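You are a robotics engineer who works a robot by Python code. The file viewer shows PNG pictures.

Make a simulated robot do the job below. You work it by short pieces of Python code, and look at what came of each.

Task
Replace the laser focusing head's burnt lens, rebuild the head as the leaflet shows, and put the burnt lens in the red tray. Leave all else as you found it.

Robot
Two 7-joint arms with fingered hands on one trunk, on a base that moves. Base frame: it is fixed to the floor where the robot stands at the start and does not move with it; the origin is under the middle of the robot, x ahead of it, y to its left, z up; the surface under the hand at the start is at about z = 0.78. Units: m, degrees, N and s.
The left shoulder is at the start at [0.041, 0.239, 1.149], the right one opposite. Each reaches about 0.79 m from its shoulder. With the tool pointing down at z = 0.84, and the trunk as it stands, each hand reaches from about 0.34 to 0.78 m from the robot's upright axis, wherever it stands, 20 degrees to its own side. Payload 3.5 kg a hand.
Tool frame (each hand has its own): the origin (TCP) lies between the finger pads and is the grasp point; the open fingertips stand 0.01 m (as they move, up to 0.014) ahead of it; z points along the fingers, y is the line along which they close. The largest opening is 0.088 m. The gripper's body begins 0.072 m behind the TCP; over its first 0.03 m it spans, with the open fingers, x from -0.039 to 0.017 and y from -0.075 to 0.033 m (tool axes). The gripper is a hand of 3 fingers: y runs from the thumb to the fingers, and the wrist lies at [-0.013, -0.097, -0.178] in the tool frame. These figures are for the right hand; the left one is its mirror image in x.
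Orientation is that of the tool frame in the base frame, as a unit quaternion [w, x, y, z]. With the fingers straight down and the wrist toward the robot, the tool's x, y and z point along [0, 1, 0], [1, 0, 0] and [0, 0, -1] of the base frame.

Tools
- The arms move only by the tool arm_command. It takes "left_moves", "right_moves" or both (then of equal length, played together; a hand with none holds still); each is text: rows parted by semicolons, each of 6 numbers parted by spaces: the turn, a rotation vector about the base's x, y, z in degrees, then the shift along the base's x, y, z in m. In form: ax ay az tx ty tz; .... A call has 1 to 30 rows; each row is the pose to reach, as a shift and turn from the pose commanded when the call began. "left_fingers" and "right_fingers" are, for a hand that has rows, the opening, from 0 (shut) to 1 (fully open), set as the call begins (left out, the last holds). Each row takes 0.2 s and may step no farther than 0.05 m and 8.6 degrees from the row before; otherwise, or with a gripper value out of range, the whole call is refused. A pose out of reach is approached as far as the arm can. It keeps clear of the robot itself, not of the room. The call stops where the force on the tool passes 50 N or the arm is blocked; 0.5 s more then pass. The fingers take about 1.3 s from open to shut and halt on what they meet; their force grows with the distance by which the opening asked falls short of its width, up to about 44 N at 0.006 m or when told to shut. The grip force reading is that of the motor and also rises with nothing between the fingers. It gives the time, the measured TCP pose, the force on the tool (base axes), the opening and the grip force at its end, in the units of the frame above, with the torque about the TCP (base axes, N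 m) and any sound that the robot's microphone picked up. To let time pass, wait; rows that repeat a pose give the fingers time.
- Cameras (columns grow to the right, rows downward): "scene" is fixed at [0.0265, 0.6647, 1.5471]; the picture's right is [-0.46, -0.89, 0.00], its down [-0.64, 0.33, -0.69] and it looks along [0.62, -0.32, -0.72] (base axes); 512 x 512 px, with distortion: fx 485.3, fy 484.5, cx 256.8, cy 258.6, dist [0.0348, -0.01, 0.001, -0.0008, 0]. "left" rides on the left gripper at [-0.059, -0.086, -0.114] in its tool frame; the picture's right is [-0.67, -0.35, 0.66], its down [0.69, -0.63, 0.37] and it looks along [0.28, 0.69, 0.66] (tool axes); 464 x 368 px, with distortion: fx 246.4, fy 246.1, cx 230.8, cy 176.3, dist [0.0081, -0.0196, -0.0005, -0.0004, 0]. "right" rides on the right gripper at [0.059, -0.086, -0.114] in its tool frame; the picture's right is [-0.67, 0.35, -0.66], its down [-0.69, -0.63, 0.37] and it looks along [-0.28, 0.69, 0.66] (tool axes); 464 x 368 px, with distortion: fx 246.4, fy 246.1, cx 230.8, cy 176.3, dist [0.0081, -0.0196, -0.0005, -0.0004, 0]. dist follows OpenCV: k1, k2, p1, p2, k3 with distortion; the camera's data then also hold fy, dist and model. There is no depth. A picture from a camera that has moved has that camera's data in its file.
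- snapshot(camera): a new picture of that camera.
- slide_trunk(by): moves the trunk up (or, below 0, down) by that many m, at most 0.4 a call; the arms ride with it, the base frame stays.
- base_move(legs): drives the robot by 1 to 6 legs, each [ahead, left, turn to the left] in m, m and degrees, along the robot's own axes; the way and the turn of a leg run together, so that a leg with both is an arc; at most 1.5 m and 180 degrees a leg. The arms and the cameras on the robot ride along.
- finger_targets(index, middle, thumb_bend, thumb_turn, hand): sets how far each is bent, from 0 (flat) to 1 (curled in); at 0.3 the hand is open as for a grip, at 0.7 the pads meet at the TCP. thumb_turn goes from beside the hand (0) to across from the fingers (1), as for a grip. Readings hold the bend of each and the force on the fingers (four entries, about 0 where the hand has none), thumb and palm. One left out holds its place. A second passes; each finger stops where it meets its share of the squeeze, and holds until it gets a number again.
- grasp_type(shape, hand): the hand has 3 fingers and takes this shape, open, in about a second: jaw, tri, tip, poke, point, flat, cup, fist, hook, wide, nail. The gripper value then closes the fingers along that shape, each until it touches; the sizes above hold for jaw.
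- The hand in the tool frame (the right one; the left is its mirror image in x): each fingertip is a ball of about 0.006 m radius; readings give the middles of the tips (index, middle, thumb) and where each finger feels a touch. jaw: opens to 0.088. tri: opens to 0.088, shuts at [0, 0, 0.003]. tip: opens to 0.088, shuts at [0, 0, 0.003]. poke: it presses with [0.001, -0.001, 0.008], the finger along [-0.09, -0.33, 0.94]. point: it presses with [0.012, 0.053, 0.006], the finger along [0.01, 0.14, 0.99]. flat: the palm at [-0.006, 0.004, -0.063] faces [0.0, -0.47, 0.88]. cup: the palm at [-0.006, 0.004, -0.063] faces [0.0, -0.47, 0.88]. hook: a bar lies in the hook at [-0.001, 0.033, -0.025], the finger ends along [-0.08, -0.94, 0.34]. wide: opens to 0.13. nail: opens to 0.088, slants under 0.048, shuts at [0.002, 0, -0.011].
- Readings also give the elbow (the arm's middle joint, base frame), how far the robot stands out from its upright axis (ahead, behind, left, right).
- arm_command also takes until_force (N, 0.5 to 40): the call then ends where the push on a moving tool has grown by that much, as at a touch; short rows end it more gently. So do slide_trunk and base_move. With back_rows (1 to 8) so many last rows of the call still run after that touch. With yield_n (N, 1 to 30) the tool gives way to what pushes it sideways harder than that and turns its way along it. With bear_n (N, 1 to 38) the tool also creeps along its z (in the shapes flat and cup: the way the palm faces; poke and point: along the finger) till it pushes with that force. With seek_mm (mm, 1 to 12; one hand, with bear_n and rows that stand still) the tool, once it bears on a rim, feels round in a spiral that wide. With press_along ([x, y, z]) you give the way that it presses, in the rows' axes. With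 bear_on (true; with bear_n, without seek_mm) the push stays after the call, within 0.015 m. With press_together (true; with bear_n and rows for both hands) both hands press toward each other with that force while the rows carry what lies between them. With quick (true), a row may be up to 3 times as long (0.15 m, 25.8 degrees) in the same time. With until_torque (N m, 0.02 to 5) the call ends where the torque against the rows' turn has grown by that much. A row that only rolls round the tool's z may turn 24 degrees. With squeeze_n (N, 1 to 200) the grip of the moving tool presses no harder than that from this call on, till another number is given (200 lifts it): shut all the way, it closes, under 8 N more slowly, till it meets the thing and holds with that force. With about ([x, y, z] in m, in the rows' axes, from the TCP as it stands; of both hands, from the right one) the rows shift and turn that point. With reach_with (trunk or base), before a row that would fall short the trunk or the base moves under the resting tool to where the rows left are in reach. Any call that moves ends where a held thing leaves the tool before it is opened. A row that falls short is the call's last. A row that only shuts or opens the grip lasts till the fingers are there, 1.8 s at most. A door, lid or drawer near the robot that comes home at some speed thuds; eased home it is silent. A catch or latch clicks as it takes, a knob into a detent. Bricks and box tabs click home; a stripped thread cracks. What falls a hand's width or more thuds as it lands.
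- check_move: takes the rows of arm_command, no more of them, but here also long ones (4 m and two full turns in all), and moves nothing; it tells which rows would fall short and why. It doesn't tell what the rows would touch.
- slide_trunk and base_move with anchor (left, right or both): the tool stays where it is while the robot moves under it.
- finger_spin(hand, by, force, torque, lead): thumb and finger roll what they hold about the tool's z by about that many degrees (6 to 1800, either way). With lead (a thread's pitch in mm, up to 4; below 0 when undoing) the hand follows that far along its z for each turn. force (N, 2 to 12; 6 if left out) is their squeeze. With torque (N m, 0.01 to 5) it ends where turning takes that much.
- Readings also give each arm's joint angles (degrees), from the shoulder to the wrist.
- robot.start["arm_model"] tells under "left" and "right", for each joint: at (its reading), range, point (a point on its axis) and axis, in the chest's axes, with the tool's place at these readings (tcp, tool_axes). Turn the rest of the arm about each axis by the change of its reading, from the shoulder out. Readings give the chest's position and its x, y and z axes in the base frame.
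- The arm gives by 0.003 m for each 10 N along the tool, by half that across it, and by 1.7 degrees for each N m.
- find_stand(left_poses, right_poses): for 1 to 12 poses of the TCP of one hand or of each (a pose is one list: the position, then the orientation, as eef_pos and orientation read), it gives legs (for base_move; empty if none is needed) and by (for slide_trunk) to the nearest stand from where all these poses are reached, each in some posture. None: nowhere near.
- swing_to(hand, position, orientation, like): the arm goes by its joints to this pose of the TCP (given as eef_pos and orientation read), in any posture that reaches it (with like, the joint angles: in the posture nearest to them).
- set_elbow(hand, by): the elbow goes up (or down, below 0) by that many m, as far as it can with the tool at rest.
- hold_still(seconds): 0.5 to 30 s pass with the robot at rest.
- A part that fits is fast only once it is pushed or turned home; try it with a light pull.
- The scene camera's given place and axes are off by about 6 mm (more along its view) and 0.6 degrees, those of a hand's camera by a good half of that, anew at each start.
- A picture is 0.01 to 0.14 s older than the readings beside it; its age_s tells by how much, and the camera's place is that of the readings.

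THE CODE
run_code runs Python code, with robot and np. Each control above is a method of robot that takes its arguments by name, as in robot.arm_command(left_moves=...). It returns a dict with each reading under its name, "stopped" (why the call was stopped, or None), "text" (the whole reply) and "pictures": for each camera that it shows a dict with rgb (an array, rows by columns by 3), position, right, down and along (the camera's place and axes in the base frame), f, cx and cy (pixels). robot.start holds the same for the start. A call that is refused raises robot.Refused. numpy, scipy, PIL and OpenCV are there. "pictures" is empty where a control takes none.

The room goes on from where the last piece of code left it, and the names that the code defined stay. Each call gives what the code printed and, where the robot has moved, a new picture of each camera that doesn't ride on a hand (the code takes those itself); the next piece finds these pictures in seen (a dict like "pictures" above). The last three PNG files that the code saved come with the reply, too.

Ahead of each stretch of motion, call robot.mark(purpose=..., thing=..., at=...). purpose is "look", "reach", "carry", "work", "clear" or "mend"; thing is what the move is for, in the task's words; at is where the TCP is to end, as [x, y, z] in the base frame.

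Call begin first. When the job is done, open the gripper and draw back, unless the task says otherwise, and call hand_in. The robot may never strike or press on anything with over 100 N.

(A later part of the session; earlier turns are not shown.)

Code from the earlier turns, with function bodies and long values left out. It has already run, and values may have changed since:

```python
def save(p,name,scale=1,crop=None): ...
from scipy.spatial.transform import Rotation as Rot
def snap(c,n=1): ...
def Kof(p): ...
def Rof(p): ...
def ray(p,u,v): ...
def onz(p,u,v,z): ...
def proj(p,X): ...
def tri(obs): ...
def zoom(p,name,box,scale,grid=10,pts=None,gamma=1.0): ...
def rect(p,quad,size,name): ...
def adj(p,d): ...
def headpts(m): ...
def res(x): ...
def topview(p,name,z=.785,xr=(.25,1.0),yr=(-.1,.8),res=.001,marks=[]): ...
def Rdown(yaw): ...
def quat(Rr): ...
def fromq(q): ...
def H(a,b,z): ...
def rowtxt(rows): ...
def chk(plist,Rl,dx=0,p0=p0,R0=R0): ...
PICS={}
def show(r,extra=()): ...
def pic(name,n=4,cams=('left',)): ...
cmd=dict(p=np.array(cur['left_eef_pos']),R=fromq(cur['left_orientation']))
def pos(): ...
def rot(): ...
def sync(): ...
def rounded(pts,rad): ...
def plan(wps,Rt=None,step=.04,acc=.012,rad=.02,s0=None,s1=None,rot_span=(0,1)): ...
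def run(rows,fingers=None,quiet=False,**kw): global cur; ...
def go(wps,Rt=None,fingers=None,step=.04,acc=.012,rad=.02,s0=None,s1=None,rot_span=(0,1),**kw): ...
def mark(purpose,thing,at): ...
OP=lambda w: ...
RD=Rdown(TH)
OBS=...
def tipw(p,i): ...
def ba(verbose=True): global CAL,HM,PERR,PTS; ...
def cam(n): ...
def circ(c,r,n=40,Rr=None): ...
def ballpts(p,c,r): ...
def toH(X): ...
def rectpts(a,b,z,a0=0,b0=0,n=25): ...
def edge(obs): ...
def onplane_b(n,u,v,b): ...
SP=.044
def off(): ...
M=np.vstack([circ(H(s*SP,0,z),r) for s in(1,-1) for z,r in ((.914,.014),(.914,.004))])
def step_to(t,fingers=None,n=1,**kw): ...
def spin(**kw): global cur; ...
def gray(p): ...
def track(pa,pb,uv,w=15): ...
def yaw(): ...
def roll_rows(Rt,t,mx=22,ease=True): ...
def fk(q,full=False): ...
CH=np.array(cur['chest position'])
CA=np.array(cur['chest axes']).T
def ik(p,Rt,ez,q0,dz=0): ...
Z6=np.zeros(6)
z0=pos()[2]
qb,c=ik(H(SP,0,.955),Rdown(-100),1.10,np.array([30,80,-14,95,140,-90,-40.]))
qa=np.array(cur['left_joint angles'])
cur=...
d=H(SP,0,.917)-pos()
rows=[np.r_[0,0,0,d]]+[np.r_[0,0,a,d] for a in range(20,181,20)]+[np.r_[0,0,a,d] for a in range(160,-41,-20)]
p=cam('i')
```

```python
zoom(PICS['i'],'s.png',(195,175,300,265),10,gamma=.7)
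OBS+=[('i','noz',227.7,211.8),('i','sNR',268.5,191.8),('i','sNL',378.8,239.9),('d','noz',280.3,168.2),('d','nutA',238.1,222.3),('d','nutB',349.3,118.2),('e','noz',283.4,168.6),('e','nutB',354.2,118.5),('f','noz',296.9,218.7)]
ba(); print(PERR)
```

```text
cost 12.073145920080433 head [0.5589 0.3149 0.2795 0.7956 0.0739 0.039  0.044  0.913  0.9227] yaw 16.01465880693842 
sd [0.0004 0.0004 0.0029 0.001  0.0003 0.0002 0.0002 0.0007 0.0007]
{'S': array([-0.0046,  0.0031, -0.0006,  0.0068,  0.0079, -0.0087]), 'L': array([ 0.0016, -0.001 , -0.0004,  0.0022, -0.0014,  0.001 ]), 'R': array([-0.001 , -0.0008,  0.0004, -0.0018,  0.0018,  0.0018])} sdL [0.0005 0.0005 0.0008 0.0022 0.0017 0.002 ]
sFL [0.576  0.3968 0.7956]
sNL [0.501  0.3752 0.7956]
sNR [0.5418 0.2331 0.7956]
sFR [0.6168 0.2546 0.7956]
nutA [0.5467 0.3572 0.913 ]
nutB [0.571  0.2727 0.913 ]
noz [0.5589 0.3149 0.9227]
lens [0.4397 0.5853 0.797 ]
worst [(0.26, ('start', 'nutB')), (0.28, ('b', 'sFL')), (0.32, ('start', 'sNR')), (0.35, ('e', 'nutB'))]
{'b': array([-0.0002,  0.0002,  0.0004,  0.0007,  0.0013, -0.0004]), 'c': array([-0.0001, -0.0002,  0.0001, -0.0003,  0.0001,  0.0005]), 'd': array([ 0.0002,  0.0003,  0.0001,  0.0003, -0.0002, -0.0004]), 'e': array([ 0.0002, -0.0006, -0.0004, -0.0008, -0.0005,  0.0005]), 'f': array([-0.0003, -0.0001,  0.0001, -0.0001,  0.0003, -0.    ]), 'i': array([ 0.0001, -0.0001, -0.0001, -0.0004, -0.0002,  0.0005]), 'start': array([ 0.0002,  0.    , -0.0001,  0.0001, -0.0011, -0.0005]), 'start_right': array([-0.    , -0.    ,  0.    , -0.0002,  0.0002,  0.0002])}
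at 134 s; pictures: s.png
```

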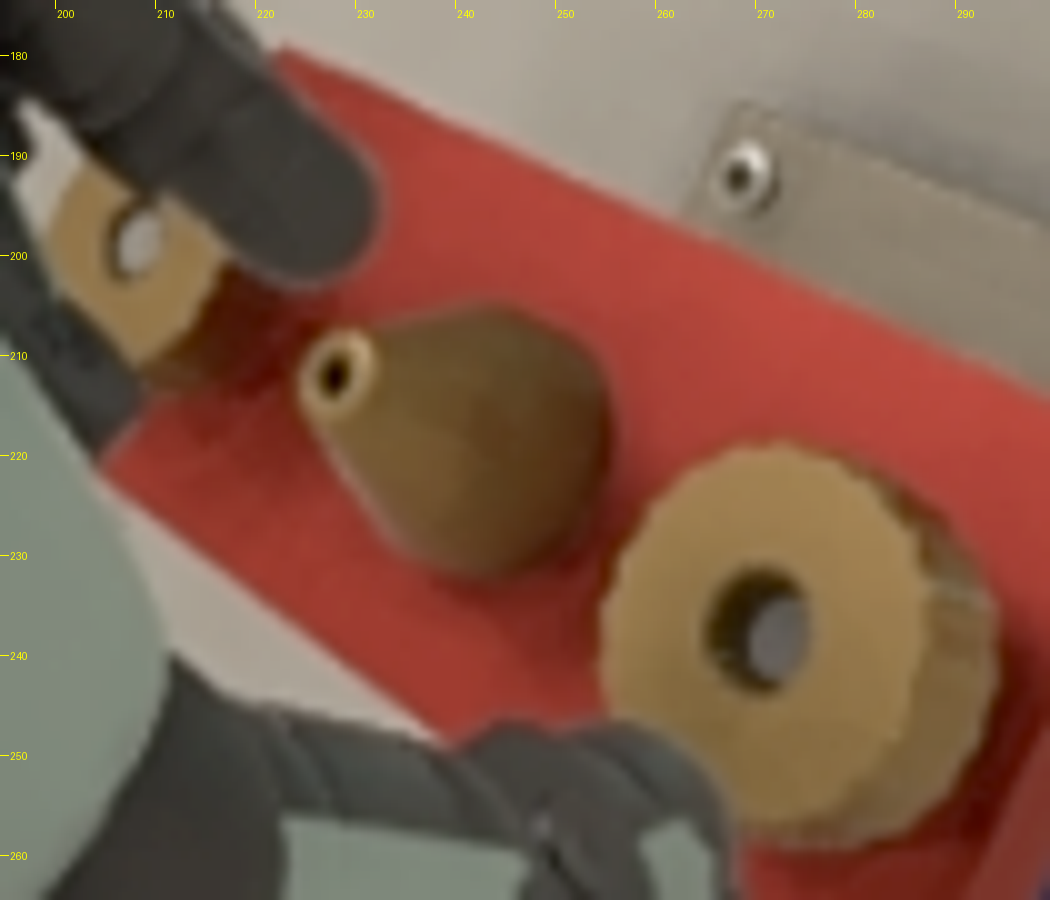

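```python
C=np.array([HM[0],HM[1],0])
go([H(SP,0,.9145)],Rdown(-100),fingers=OP(.036),step=.02,acc=.008,s1=.003); print(toH(pos()))
mark('work','left nut',H(SP,0,.93))
run([Z6],fingers=0,squeeze_n=8); print(toH(pos()))
def yaw_rows(y1,t,mx=22):
    y0=(cmd['R']*Rdown(0).inv()).as_euler('zyx',degrees=True)[0]; A=y1-y0; d=np.array(t)-cmd['p']
    for n in range(1,31):
        v=np.array([min(mx,10+10*i,7+9*(n-1-i)) for i in range(n)],float)
        if v.sum()>=abs(A): break
    fr=np.cumsum(v)/v.sum(); rows=[]
    tilt=(Rdown(y0)*cmd['R'].inv()).as_rotvec()
    for f in fr:
        rv=(Rot.from_euler('z',A*f,degrees=True)*Rot.from_rotvec(tilt*f)).as_rotvec(degrees=True)
        rows.append(np.r_[rv,d*f])
    return rows
run(yaw_rows(70,H(SP,0,cmd['p'][2])),bear_n=2,press_along=[0,0,1]); print(toH(pos()),yaw(),cur['left_joint angles'],cur['left_elbow'])
p=pic('j',4); zoom(p,'s.png',(200,180,290,270),10,gamma=.6)
```

```text
t=135.6 stop: None pos [0.5473 0.3578 0.914 ] rot err [  -0.22    0.16 -115.98] F [0.3, 0.3, 0.5] M [-0.03, 0.01, 0.0] open 0.0367 grip 0.0
   tips [[-0.0007, 0.0239, 0.0028], [0.0079, -0.0033, -0.0409], [0.0001, -0.024, 0.0013]] ff [0.0, 0.0, 0.1, 0.1, 0.0, 0.0]
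   | left joints allow a turn about the tool's z of: [30.0, -160.0]
   cmd-meas mm [-0.5 -0.6  0.5]
[0.0444 0.0007 0.914 ]
t=137.1 stop: None pos [0.5474 0.3577 0.9144] rot err [  -0.03    0.19 -115.98] F [0.9, -0.5, -0.2] M [0.01, -0.02, 0.02] open 0.0214 grip 8.1
   tips [[0.0003, 0.0159, 0.0041], [0.0072, -0.0035, -0.0452], [0.0005, -0.0198, 0.0038]] ff [7.7, 0.0, 0.0, 0.1, 7.4, 0.0]
   | left joints allow a turn about the tool's z of: [30.0, -160.0]
   cmd-meas mm [-0.6 -0.5  0.1]
[0.0443 0.0008 0.9144]
t=139.7 stop: None pos [0.5517 0.3545 0.9183] rot err [-0.21 -0.29 54.19] F [10.7, 0.1, -0.9] M [-0.08, -0.01, -0.08] open 0.0203 grip 8.1
   tips [[0.0003, 0.0159, 0.0041], [0.0065, -0.0019, -0.0506], [-0.0038, -0.0152, 0.0023]] ff [9.8, 0.0, 0.0, 0.0, 6.3, 0.0]
   | left joints allow a turn about the tool's z of: [80.0, 0.0]
   cmd-meas mm [0. 0. 0.]
[0.04   0.004  0.9183] 70.18966680179906 [77.1, 81.3, -78.2, 123.4, 101.2, -122.3, 174.1] [0.3375, 0.49, 1.1803]
at 140 s; pictures: scene, s.png
```

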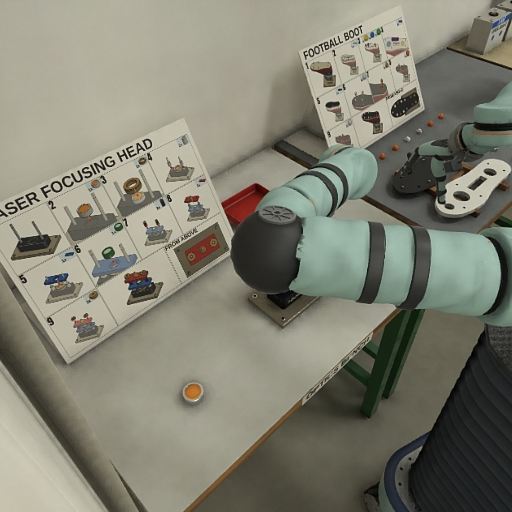

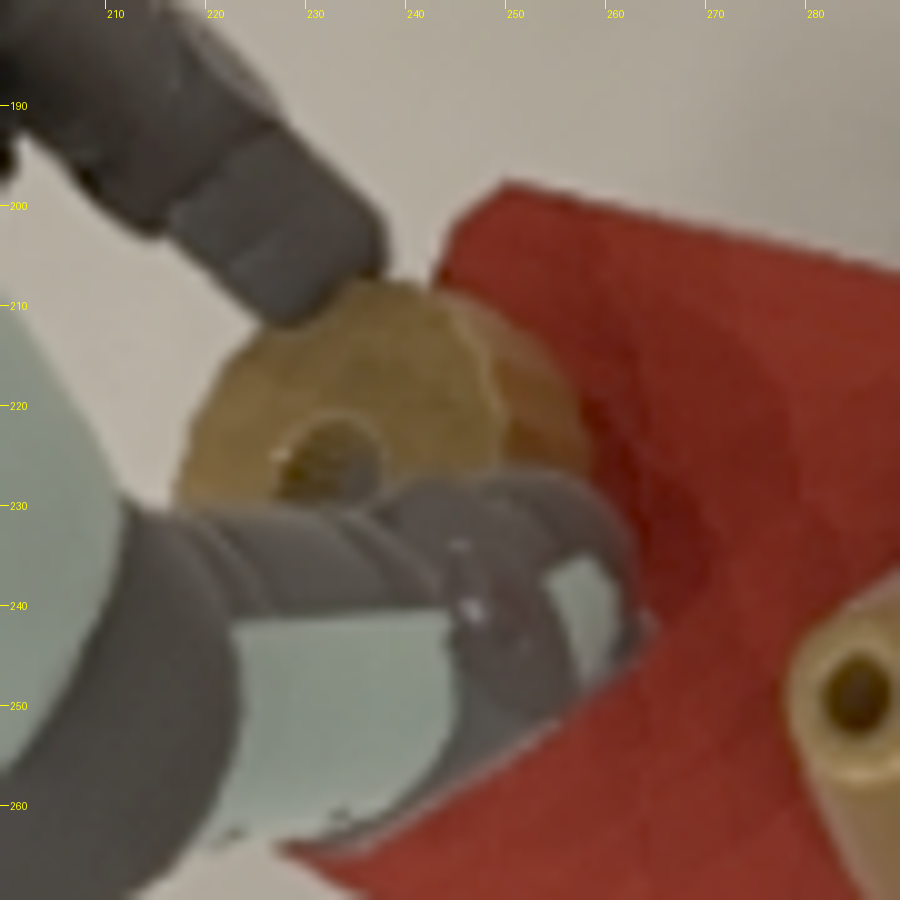

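```python
cmd['p']=H(SP,0,pos()[2]-.0005); cmd['R']=Rdown(70)
rows=[Z6,Z6]+yaw_rows(-100,H(SP,0,.9155),mx=20)
print(robot.check_move(left_moves=rowtxt(rows))['text'])
run(rows,fingers=OP(.038)); print(toH(pos()),yaw(),cur['left_joint angles'],cur['left_elbow'])
def nut_h(name,s,uv):
    o,d=ray(cam(name),*uv); a=H(s*SP,0,0); t=((a-o)[:2]@d[:2])/(d[:2]@d[:2]); X=o+t*d; return toH(X)
p=pic('k',4); zoom(p,'s.png',(200,180,290,270),10,gamma=.6,pts=proj(cam('k'),np.vstack([circ(H(SP,0,.9165),r) for r in (.014,.0042)])))
```

```text
every row is in reach
left fingertips at the last pose, as now bent (base frame): [[0.545, 0.341, 0.912], [0.555, 0.358, 0.966], [0.546, 0.372, 0.914]]
t=143.8 stop: None pos [0.5478 0.3572 0.917 ] rot err [  -0.11   -0.6  -115.98] F [-0.3, -0.2, -0.4] M [0.0, -0.03, -0.01] open 0.0386 grip 0.1
   tips [[-0.0001, 0.0249, 0.0031], [0.0077, -0.0024, -0.0398], [-0.0003, -0.0263, 0.0022]] ff [0.0, 0.0, 0.0, 0.0, 0.1, 0.1]
   | left joints allow a turn about the tool's z of: [30.0, -60.0]
   cmd-meas mm [-1.   0.  -1.5]
[0.0437 0.001  0.917 ] -99.98494629077764 [62.9, 86.3, -65.2, 90.4, 158.3, -87.2, -66.4] [0.3009, 0.5106, 1.1628]
at 144 s; pictures: scene, s.png
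```

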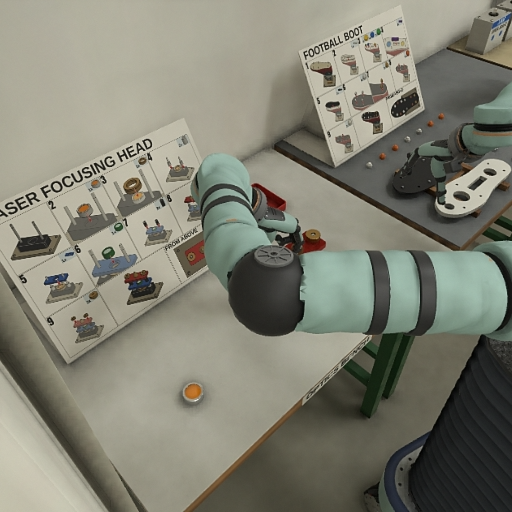

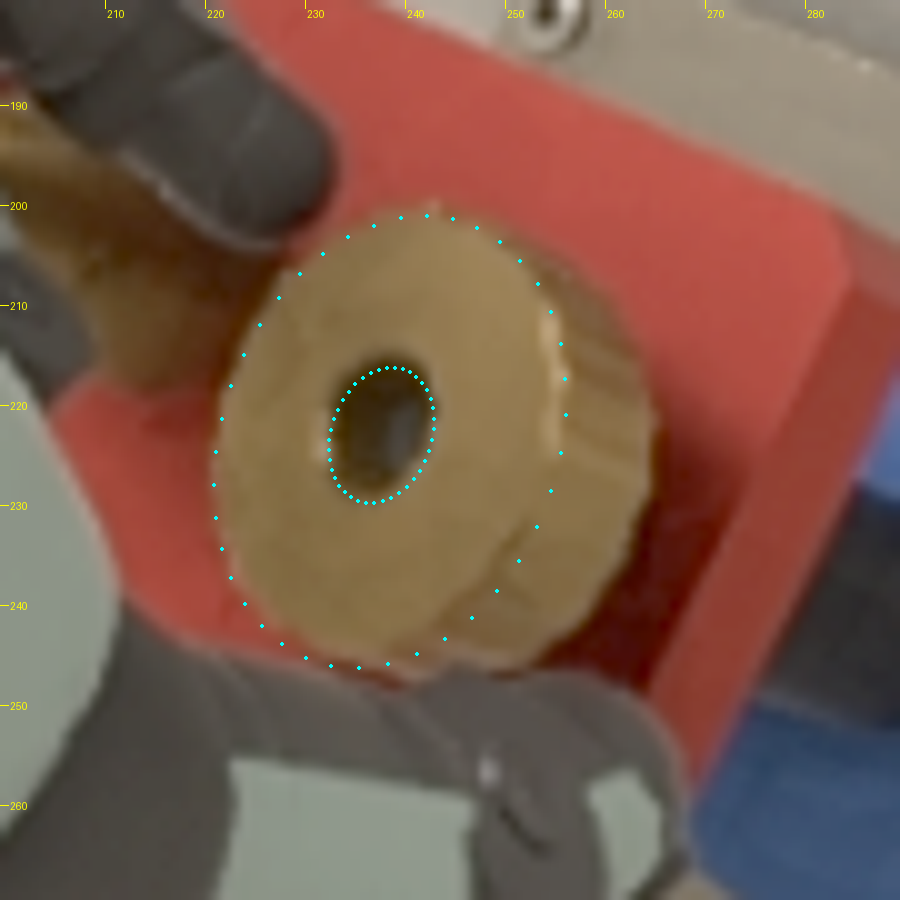

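```python
def meanF(): return np.array(cur.get('left_mean force',cur['left_ft_force']))
def brief(tag): print(tag,'t=%.1f'%cur['time_s'],cur['stopped'],'H',toH(pos()),'yaw %.1f'%yaw(),'F',meanF(),'M',cur['left_moment'],'open',cur['left_opening'],'elbow z',cur['left_elbow'][2],'q',np.round(cur['left_joint angles']).astype(int), [l for l in cur['text'].split('\n') if 'reach' in l or 'sound' in l or 'heard' in l])
def undo_stroke(s,zg,y1=50):
    d=H(s*SP,0,zg)-pos()
    run([np.r_[0,0,0,d]] if np.linalg.norm(d)>.0012 else [Z6],fingers=0,squeeze_n=8,quiet=True); brief('grip')
    rows=yaw_rows(y1,cmd['p']+[0,0,.0005],mx=18)
    rows[-2][5]+=.0012; rows[-1][5]+=.0025
    run(rows+[rows[-1]]*2,quiet=True); brief('turn')
undo_stroke(1,.915)
p=pic('l',4); zoom(p,'s.png',(200,180,290,270),10,gamma=.6,pts=proj(cam('l'),np.vstack([circ(H(SP,0,.9173),r) for r in (.014,.0042)])))
```

```text
grip t=144.4 None H [ 0.0434 -0.0005  0.9143] yaw -99.9 F [ 0.7  0.7 -0.2] M [-0.02, 0.02, 0.0] open 0.0285 elbow z 1.1628 q [ 63  86 -65  91 158 -87 -66] []
turn t=147.0 None H [ 0.0438 -0.0008  0.9162] yaw 49.9 F [ 0.84  1.59 -3.89] M [0.03, 0.02, -0.06] open 0.0216 elbow z 1.1794 q [  71   88  -74  130   85 -106  148] []
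at 147 s; pictures: scene, s.png
```

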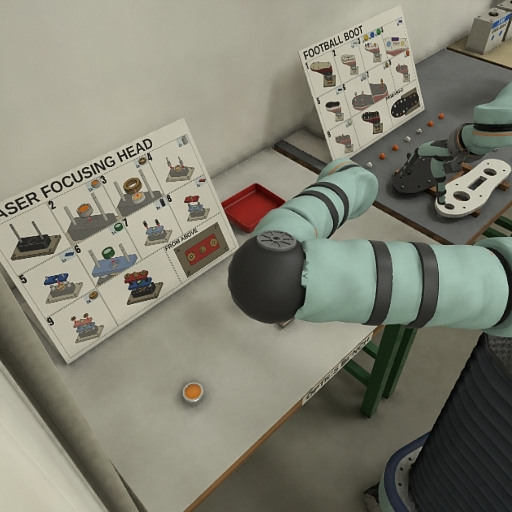

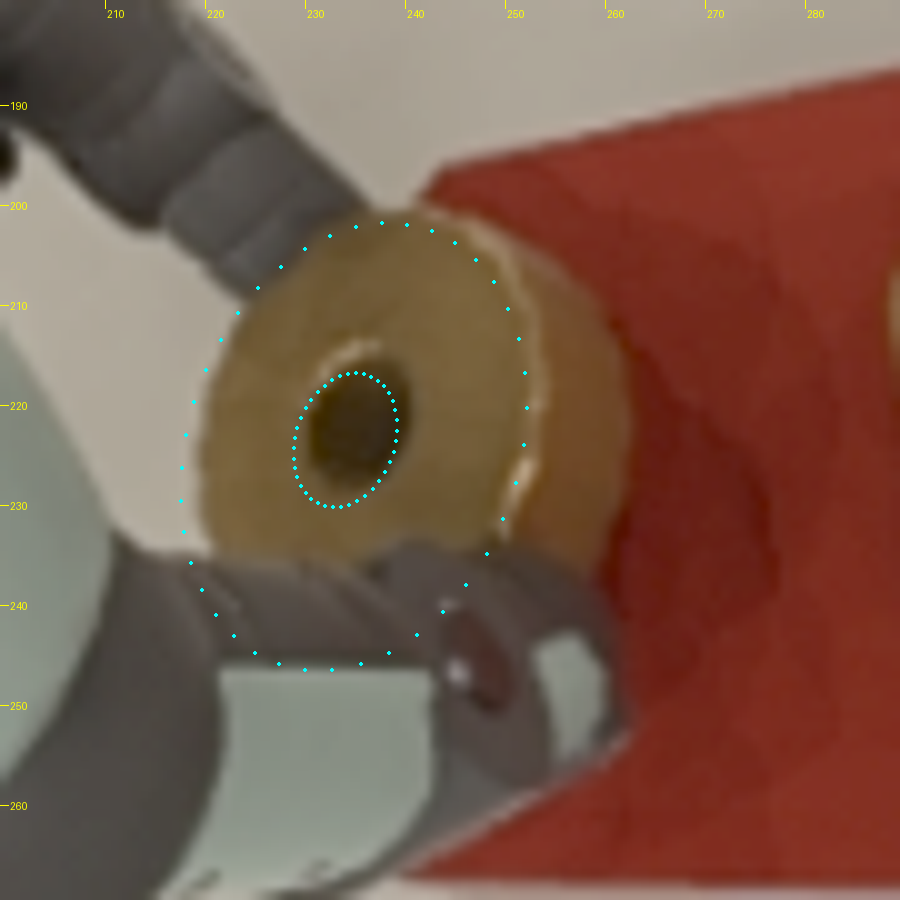

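```python
def wind(s,zg,y0,w=.038):
    rows=[Z6]+yaw_rows(y0,H(s*SP,0,zg),mx=22)
    run(rows,fingers=OP(w),quiet=True); brief('wind')
def undo_stroke(s,zg,y1=50):
    run([Z6],fingers=0,squeeze_n=8,quiet=True); brief('grip')
    t=H(s*SP,0,cmd['p'][2]+.0005)
    rows=yaw_rows(y1,t,mx=18)
    rows[-2][5]+=.0012; rows[-1][5]+=.0025
    run(rows+[rows[-1]]*2,quiet=True); brief('turn')
    return meanF()[2]
totA=1170
for k in range(4):
    zg=.913+totA/360*.00125-.002
    wind(1,zg,-100)
    if cur['stopped']: break
    fz=undo_stroke(1,zg); totA+=150
    if cur['stopped'] or fz>-1.5 or cur['left_joint angles'][1]>96: break
print(totA)
p=pic('l',4); zoom(p,'s.png',(200,180,290,270),10,gamma=.6,pts=proj(cam('l'),np.vstack([circ(H(SP,0,.913+totA/360*.00125),r) for r in (.014,.0042)])))
```

```text
wind t=151.8 None H [ 0.0438 -0.      0.9165] yaw -100.0 F [-0.3 -0.4 -0.6] M [0.01, 0.01, -0.04] open 0.0377 elbow z 1.1661 q [ 66  88 -68  92 159 -86 -67] []
grip t=153.3 None H [0.0436 0.0002 0.9161] yaw -100.0 F [-0.5  -0.86  0.02] M [-0.01, 0.03, 0.0] open 0.0218 elbow z 1.1661 q [ 66  88 -68  91 159 -86 -67] []
turn t=156.0 None H [0.0451 0.0006 0.9187] yaw 49.9 F [-0.45  1.26 -0.66] M [0.02, 0.01, 0.01] open 0.0215 elbow z 1.1818 q [  73   88  -75  129   86 -107  148] []
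1320
at 156 s; pictures: scene, s.png
```

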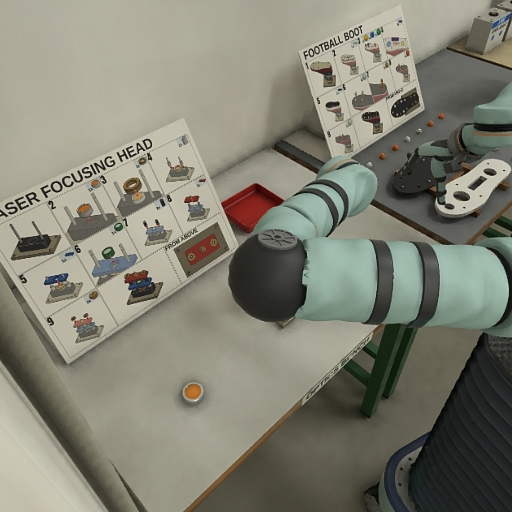

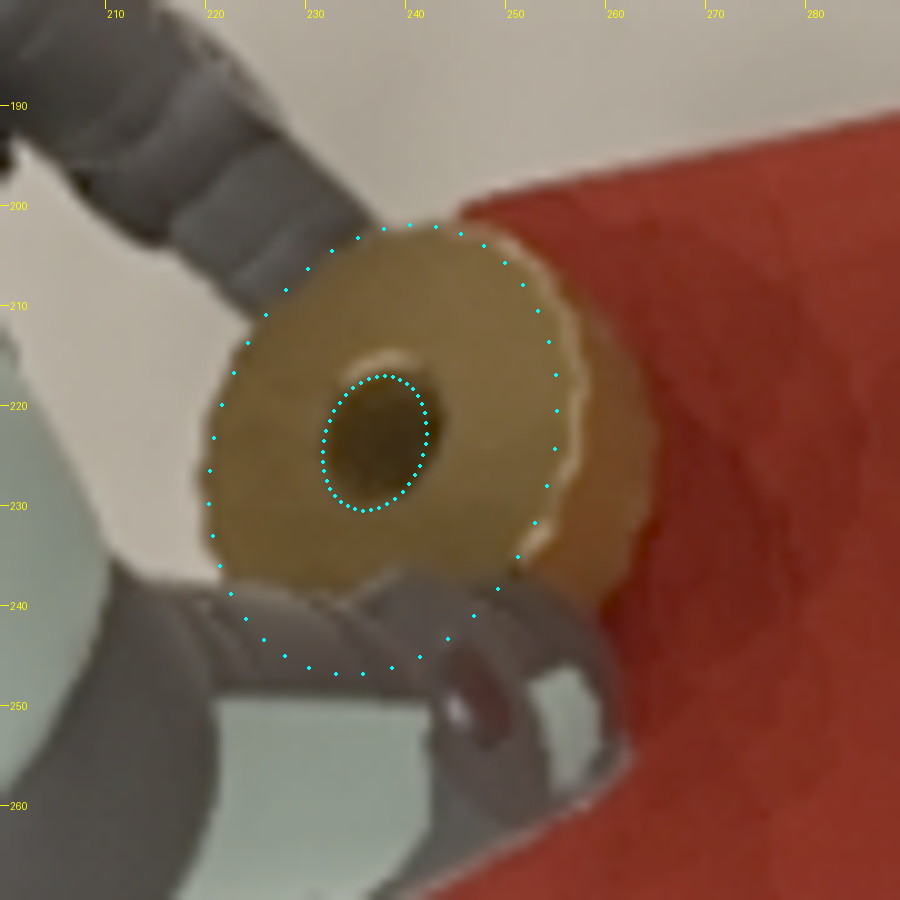

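```python
mark('carry','left nut',H(.135,-.105,.80))
go([cmd['p']+[0,0,.022]],step=.005,acc=.003,until_force=5); print(toH(pos()))
p=pic('m',4); zoom(p,'s.png',(190,160,330,290),7,gamma=.6,pts=proj(cam('m'),np.vstack([circ(H(SP,0,.912),.004)])))
```

```text
t=157.6 stop: None pos [0.5481 0.3555 0.9414] rot err [ 0.23  0.12 33.87] F [0.6, -0.1, -0.1] M [-0.02, 0.02, 0.0] open 0.0203 grip 7.7
   tips [[-0.0002, 0.0168, 0.0029], [0.0071, -0.002, -0.0497], [-0.0014, -0.0194, 0.0033]] ff [7.3, 0.0, 0.0, 0.0, 7.3, 0.1]
   | left joints allow a turn about the tool's z of: [70.0, -20.0]
   cmd-meas mm [-1.3  1.7 -1.3]
[0.042  0.0008 0.9414]
at 158 s; pictures: scene, s.png
```

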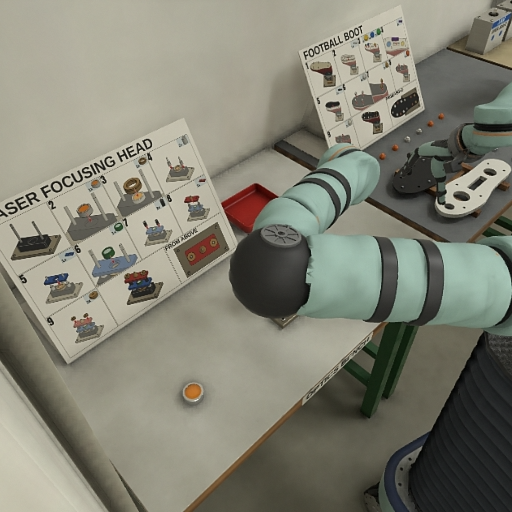

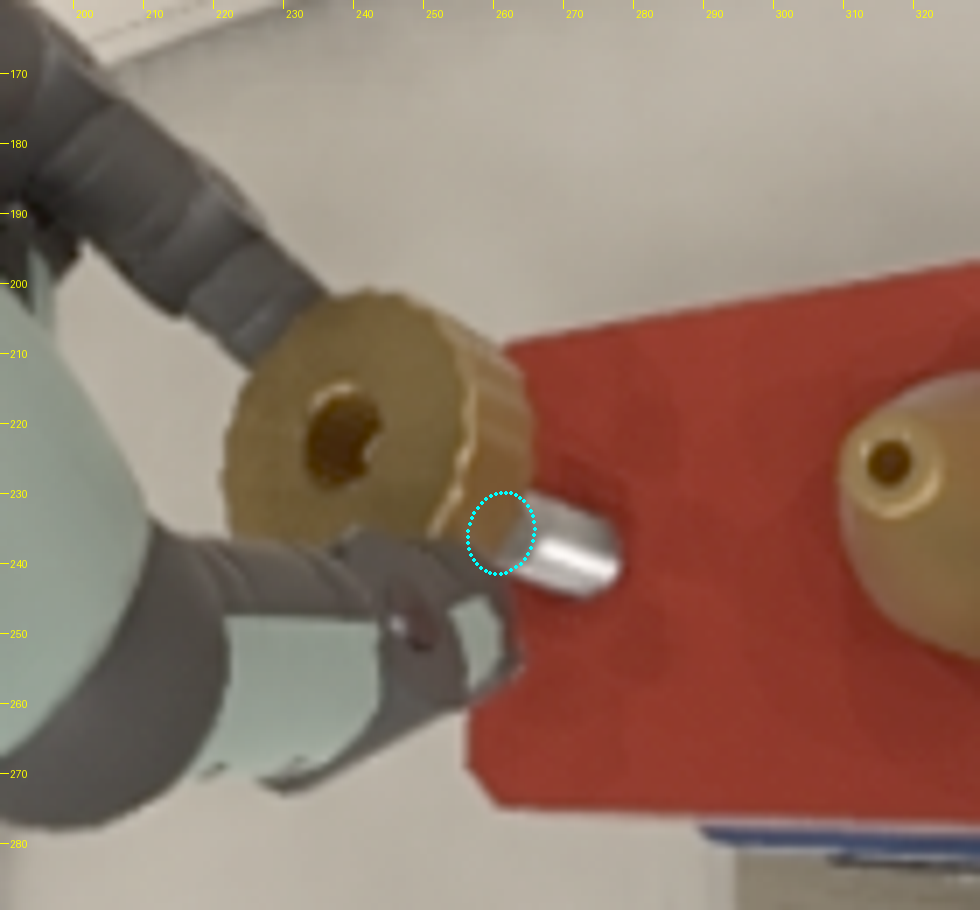

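```python
PARK=dict(nutA=(.235,-.115),nutB=(.18,-.115),spA=(.125,-.115),spB=(.07,-.115),red=(.17,.085),blue=(.17,-.005),ring=(.30,.06))
def upd():
    global CH,CA
    CH=np.array(cur['chest position']); CA=np.array(cur['chest axes']).T
upd(); qa=np.array(cur['left_joint angles'])
for k,(a,b) in PARK.items():
    for ez in (1.10,1.03):
        qb,c=ik(H(a,b,.80),RD,ez,np.array([0,70,0,125,75,-90,80.])); print(k,ez,qb.round(0),c<1e-6)
for ez in (1.10,1.03):
    qb,c=ik(H(*PARK['nutA'],.83),RD,ez,np.array([0,70,0,125,75,-90,80.]))
    print(np.array([toH(CH+CA@fk(qa+(qb-qa)*t)[0]) for t in np.linspace(0,1,11)]).round(3).T)
```

```text
nutA 1.1 [-46.  70.  21. 121.  51. -42.  55.] True
nutA 1.03 [-38.  55.  25. 122.  61. -56.  40.] True
nutB 1.1 [-41.  75.  13. 129.  41. -50.  74.] True
nutB 1.03 [-35.  58.  17. 129.  51. -61.  57.] True
spA 1.1 [-28.  81.  -2. 135.  36. -61.  93.] True
spA 1.03 [-28.  64.   5. 135.  44. -69.  75.] True
spB 1.1 [ -2.  86. -30. 140.  35. -73. 111.] True
spB 1.03 [-14.  70. -12. 139.  40. -80.  93.] True
red 1.1 [ 27.  84. -42.  94.  63. -43.  64.] True
red 1.03 [ 13.  70. -15.  93.  64. -58.  53.] True
blue 1.1 [ -7.  85. -13. 112.  52. -49.  74.] True
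blue 1.03 [-10.  69.   1. 112.  57. -61.  60.] True
ring 1.1 [  3.  85. -19.  80.  88. -33.  23.] True
ring 1.03 [ -1.  70.   4.  80.  81. -52.  20.] True
[[ 0.042  0.026  0.014  0.008  0.01   0.022  0.044  0.077  0.122  0.175
   0.235]
 [-0.002 -0.015 -0.029 -0.042 -0.053 -0.062 -0.069 -0.077 -0.086 -0.098
  -0.115]
 [ 0.944  0.913  0.886  0.864  0.846  0.832  0.821  0.814  0.812  0.816
   0.83 ]]
[[ 0.042  0.017 -0.004 -0.017 -0.021 -0.014  0.007  0.043  0.095  0.16
   0.235]
 [-0.002 -0.015 -0.029 -0.041 -0.051 -0.058 -0.062 -0.066 -0.074 -0.089
  -0.115]
 [ 0.944  0.916  0.893  0.874  0.86   0.848  0.838  0.829  0.823  0.821
   0.83 ]]
at 158 s; pictures: none, as the robot has not moved
```

```python
cur=robot.set_elbow(hand='left',by=-.08); brief('elbow'); print(off())
a,b=PARK['nutA']
rows=plan([H(.10,-.04,.945),H(a,b,.87),H(a,b,.812)],RD,rad=.05,rot_span=(0,.8))
print(robot.check_move(left_moves=rowtxt(rows))['text'])
run(rows,quiet=True); brief('carry'); print(off())
p=pic('n',4); save(p,'l.png',2)
```

```text
elbow t=158.8 None H [0.0421 0.0008 0.9413] yaw 49.9 F [-0.1  0.8  0. ] M [0.0, -0.01, 0.04] open 0.0203 elbow z 1.1182 q [  47   80  -38  128   94 -127  148] []
[-0.0012  0.0016 -0.0012]
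every row is in reach
left fingertips at the last pose, as now bent (base frame): [[0.4, 0.513, 0.81], [0.381, 0.515, 0.862], [0.366, 0.503, 0.81]]
carry t=161.3 None H [ 0.2351 -0.1129  0.8136] yaw 16.1 F [-0.2 -0.4 -1.1] M [-0.01, 0.02, 0.04] open 0.0204 elbow z 1.2515 q [ 31 118 -86 127 -14 -28 142] []
[-0.002  -0.0007 -0.0016]
at 161 s; pictures: scene, l.png
```

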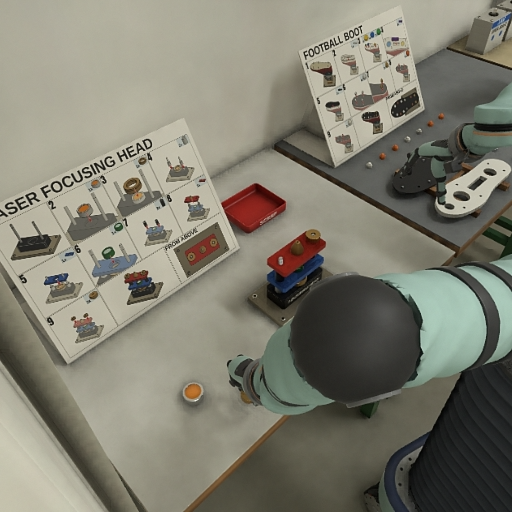

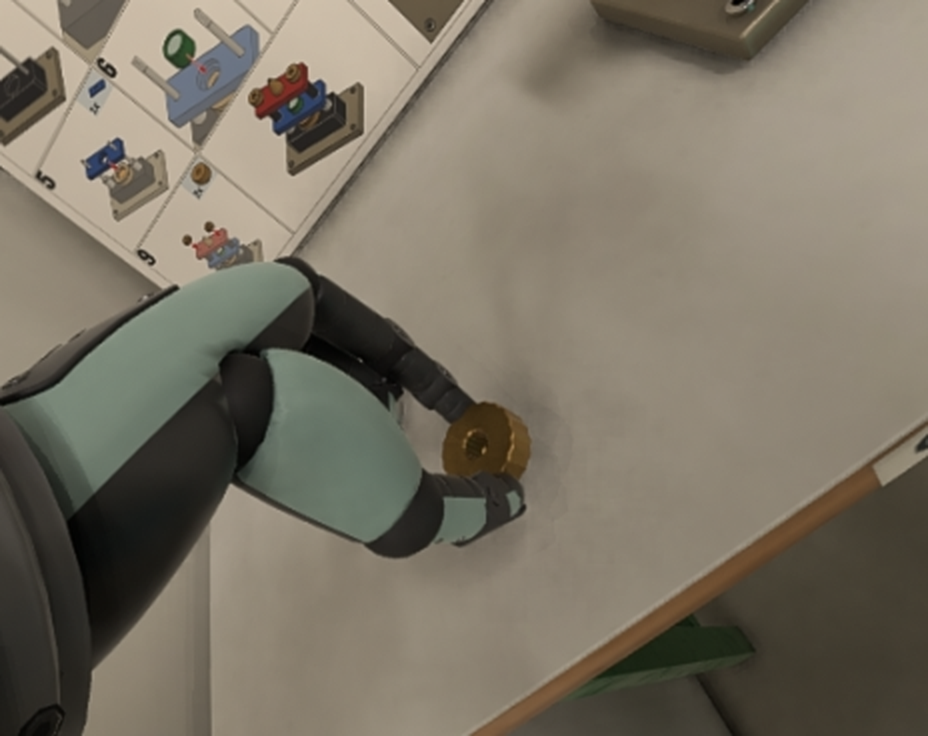

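```python
go([cmd['p']-[0,0,.02]],step=.004,acc=.004,s1=.004,until_force=2.5,quiet=True); brief('down')
p=pic('o',4); zoom(p,'s.png',(200,180,290,270),10,gamma=.6)
```

```text
down t=163.2 stopped in row 6 (left hand): the force on the tool changed by as much as was asked; the commanded pose now lies on the row's line, as far along as the tool got H [ 0.236  -0.1137  0.7942] yaw 16.1 F [-1.   0.4  1.1] M [-0.02, -0.01, 0.0] open 0.0212 elbow z 1.2363 q [ 31 115 -87 124 -15 -30 143] []
at 163 s; pictures: scene, s.png
```

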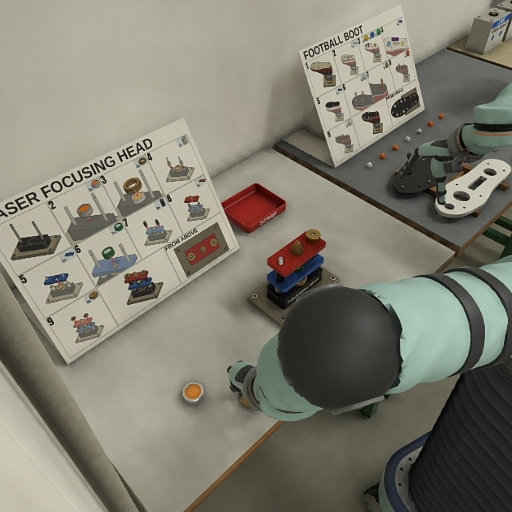

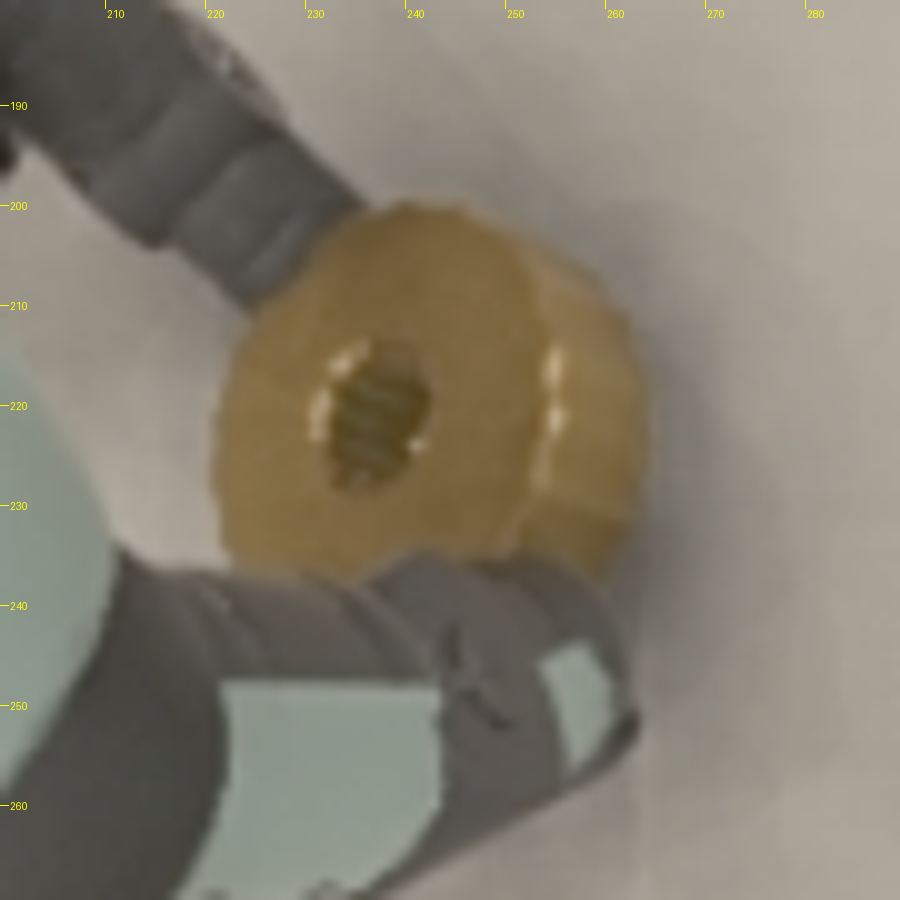

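```python
PLACED={'nutA':(toH(pos()),yaw())}
mark('clear','left nut',H(.19,-.09,.97))
h=toH(pos())
rows=[Z6]+plan([H(h[0],h[1],.85),H(.19,-.09,.97)],rad=.03)
run(rows,fingers=OP(.040),quiet=True); brief('up')
p=pic('p',4); save(p,'l.png',2)
upd(); qa=np.array(cur['left_joint angles'])
for ez in (1.15,1.10):
    qb,c=ik(H(-SP,0,.96),Rdown(-100),ez,np.array([50,77,-35,90,150,-110,-45.])); print(qb.round(0),c)
    print(np.array([toH(CH+CA@fk(qa+(qb-qa)*t)[0]) for t in np.linspace(0,1,11)]).round(3).T)
```

```text
up t=166.6 None H [ 0.1891 -0.0889  0.9712] yaw 16.1 F [0.2 0.3 0.1] M [0.02, 0.0, -0.01] open 0.0393 elbow z 1.371 q [ 23 147 -57 137  33 -10 108] []
[ 68.  78. -58.  94. 153. -90. -48.] 6.888678952309985e-23
[[ 0.187  0.202  0.212  0.213  0.203  0.182  0.15   0.109  0.062  0.01
  -0.044]
 [-0.091 -0.059 -0.035 -0.018 -0.006  0.002  0.006  0.009  0.009  0.006
  -0.   ]
 [ 0.974  0.972  0.965  0.954  0.94   0.928  0.92   0.919  0.925  0.938
   0.96 ]]
[  55.   71.  -37.   93.  148. -102.  -37.] 6.217781302794398e-15
[[ 0.187  0.197  0.202  0.2    0.189  0.167  0.135  0.096  0.052  0.005
  -0.044]
 [-0.091 -0.054 -0.026 -0.005  0.008  0.015  0.018  0.017  0.013  0.008
   0.   ]
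 [ 0.974  0.971  0.965  0.956  0.945  0.935  0.927  0.925  0.93   0.942
   0.96 ]]
at 167 s; pictures: scene, l.png
```

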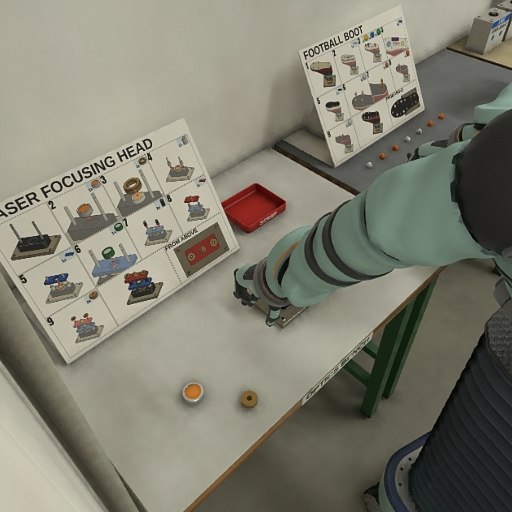

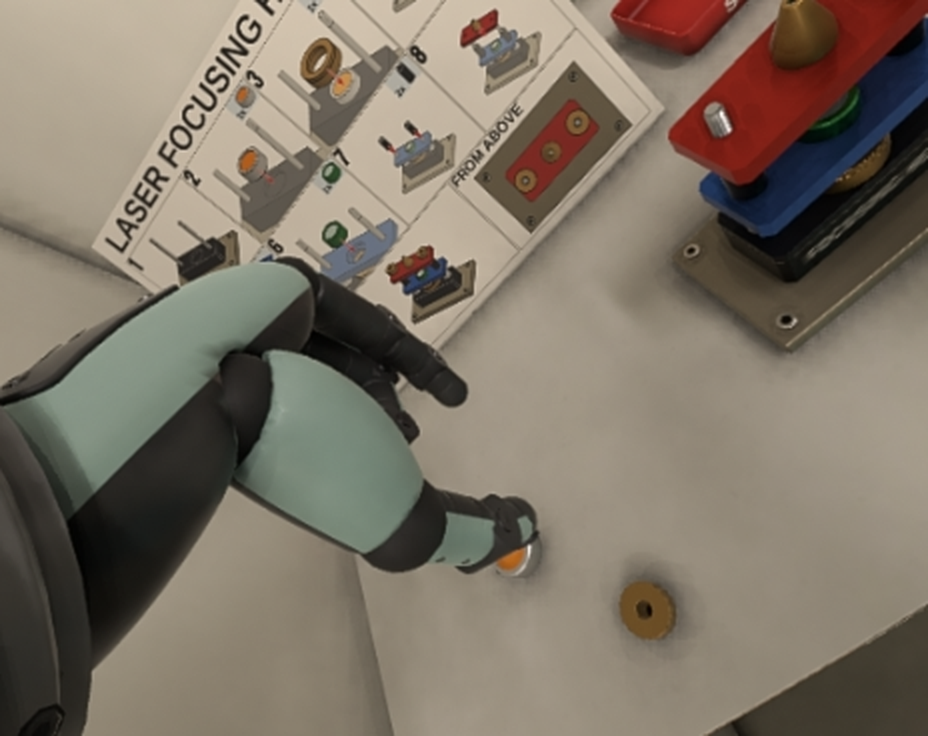

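```python
zoom(PICS['p'],'leaf.png',(40,0,340,180),5,grid=0,gamma=.8)
zoom(PICS['n'],'s.png',(0,0,240,140),6,grid=0,gamma=.8)
qb,c=ik(H(-SP,0,.995),Rdown(-100),1.11,np.array([50,77,-35,90,150,-110,-45.])); print(qb.round(0),c)
path=np.array([toH(CH+CA@fk(qa+(qb-qa)*t)[0]) for t in np.linspace(0,1,11)]); print(path.round(3).T)
assert path[path[:,0]<.11][:,2].min()>.947
mark('reach','right nut',H(-SP,0,.9115))
cur=robot.swing_to(hand='left',position=[float(v) for v in H(-SP,0,.995)],orientation=quat(Rdown(-100)),like=[float(v) for v in qb]); sync(); brief('swing')
go([H(-SP,0,.9115)],Rdown(-100),step=.025,acc=.008,s1=.003,quiet=True); brief('down')
p=pic('q',4); zoom(p,'l.png',(190,170,300,280),8,gamma=.6,pts=proj(cam('q'),np.vstack([circ(H(-SP,0,.913),r) for r in (.014,.0042)])))
d=np.zeros(3)
print(robot.check_move(left_moves=rowtxt([np.r_[0,0,a,d] for a in range(15,166,15)]))['text'])
```

```text
[  58.   71.  -34.   93.  151. -108.  -31.] 7.035425408587069e-28
[[ 0.187  0.196  0.201  0.198  0.185  0.162  0.13   0.091  0.047  0.002
  -0.044]
 [-0.091 -0.052 -0.022 -0.001  0.012  0.019  0.021  0.019  0.014  0.008
  -0.   ]
 [ 0.974  0.974  0.971  0.964  0.956  0.949  0.946  0.948  0.957  0.973
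   0.995]]
swing t=169.0 None H [-0.0429  0.0015  0.9946] yaw -100.0 F [ 0.  -0.5 -0.3] M [-0.02, -0.03, 0.02] open 0.0394 elbow z 1.1159 q [  58   71  -34   94  151 -107  -31] []
down t=170.8 None H [-0.0459 -0.0022  0.9114] yaw -100.1 F [0.3 0.5 0.2] M [0.02, 0.04, -0.01] open 0.0394 elbow z 1.0673 q [  48   66  -33   93  141 -101  -39] []
every row is in reach
left fingertips at the last pose, as now bent (base frame): [[0.581, 0.295, 0.908], [0.561, 0.272, 0.952], [0.559, 0.248, 0.91]]
at 171 s; pictures: scene, leaf.png, s.png, l.png
```

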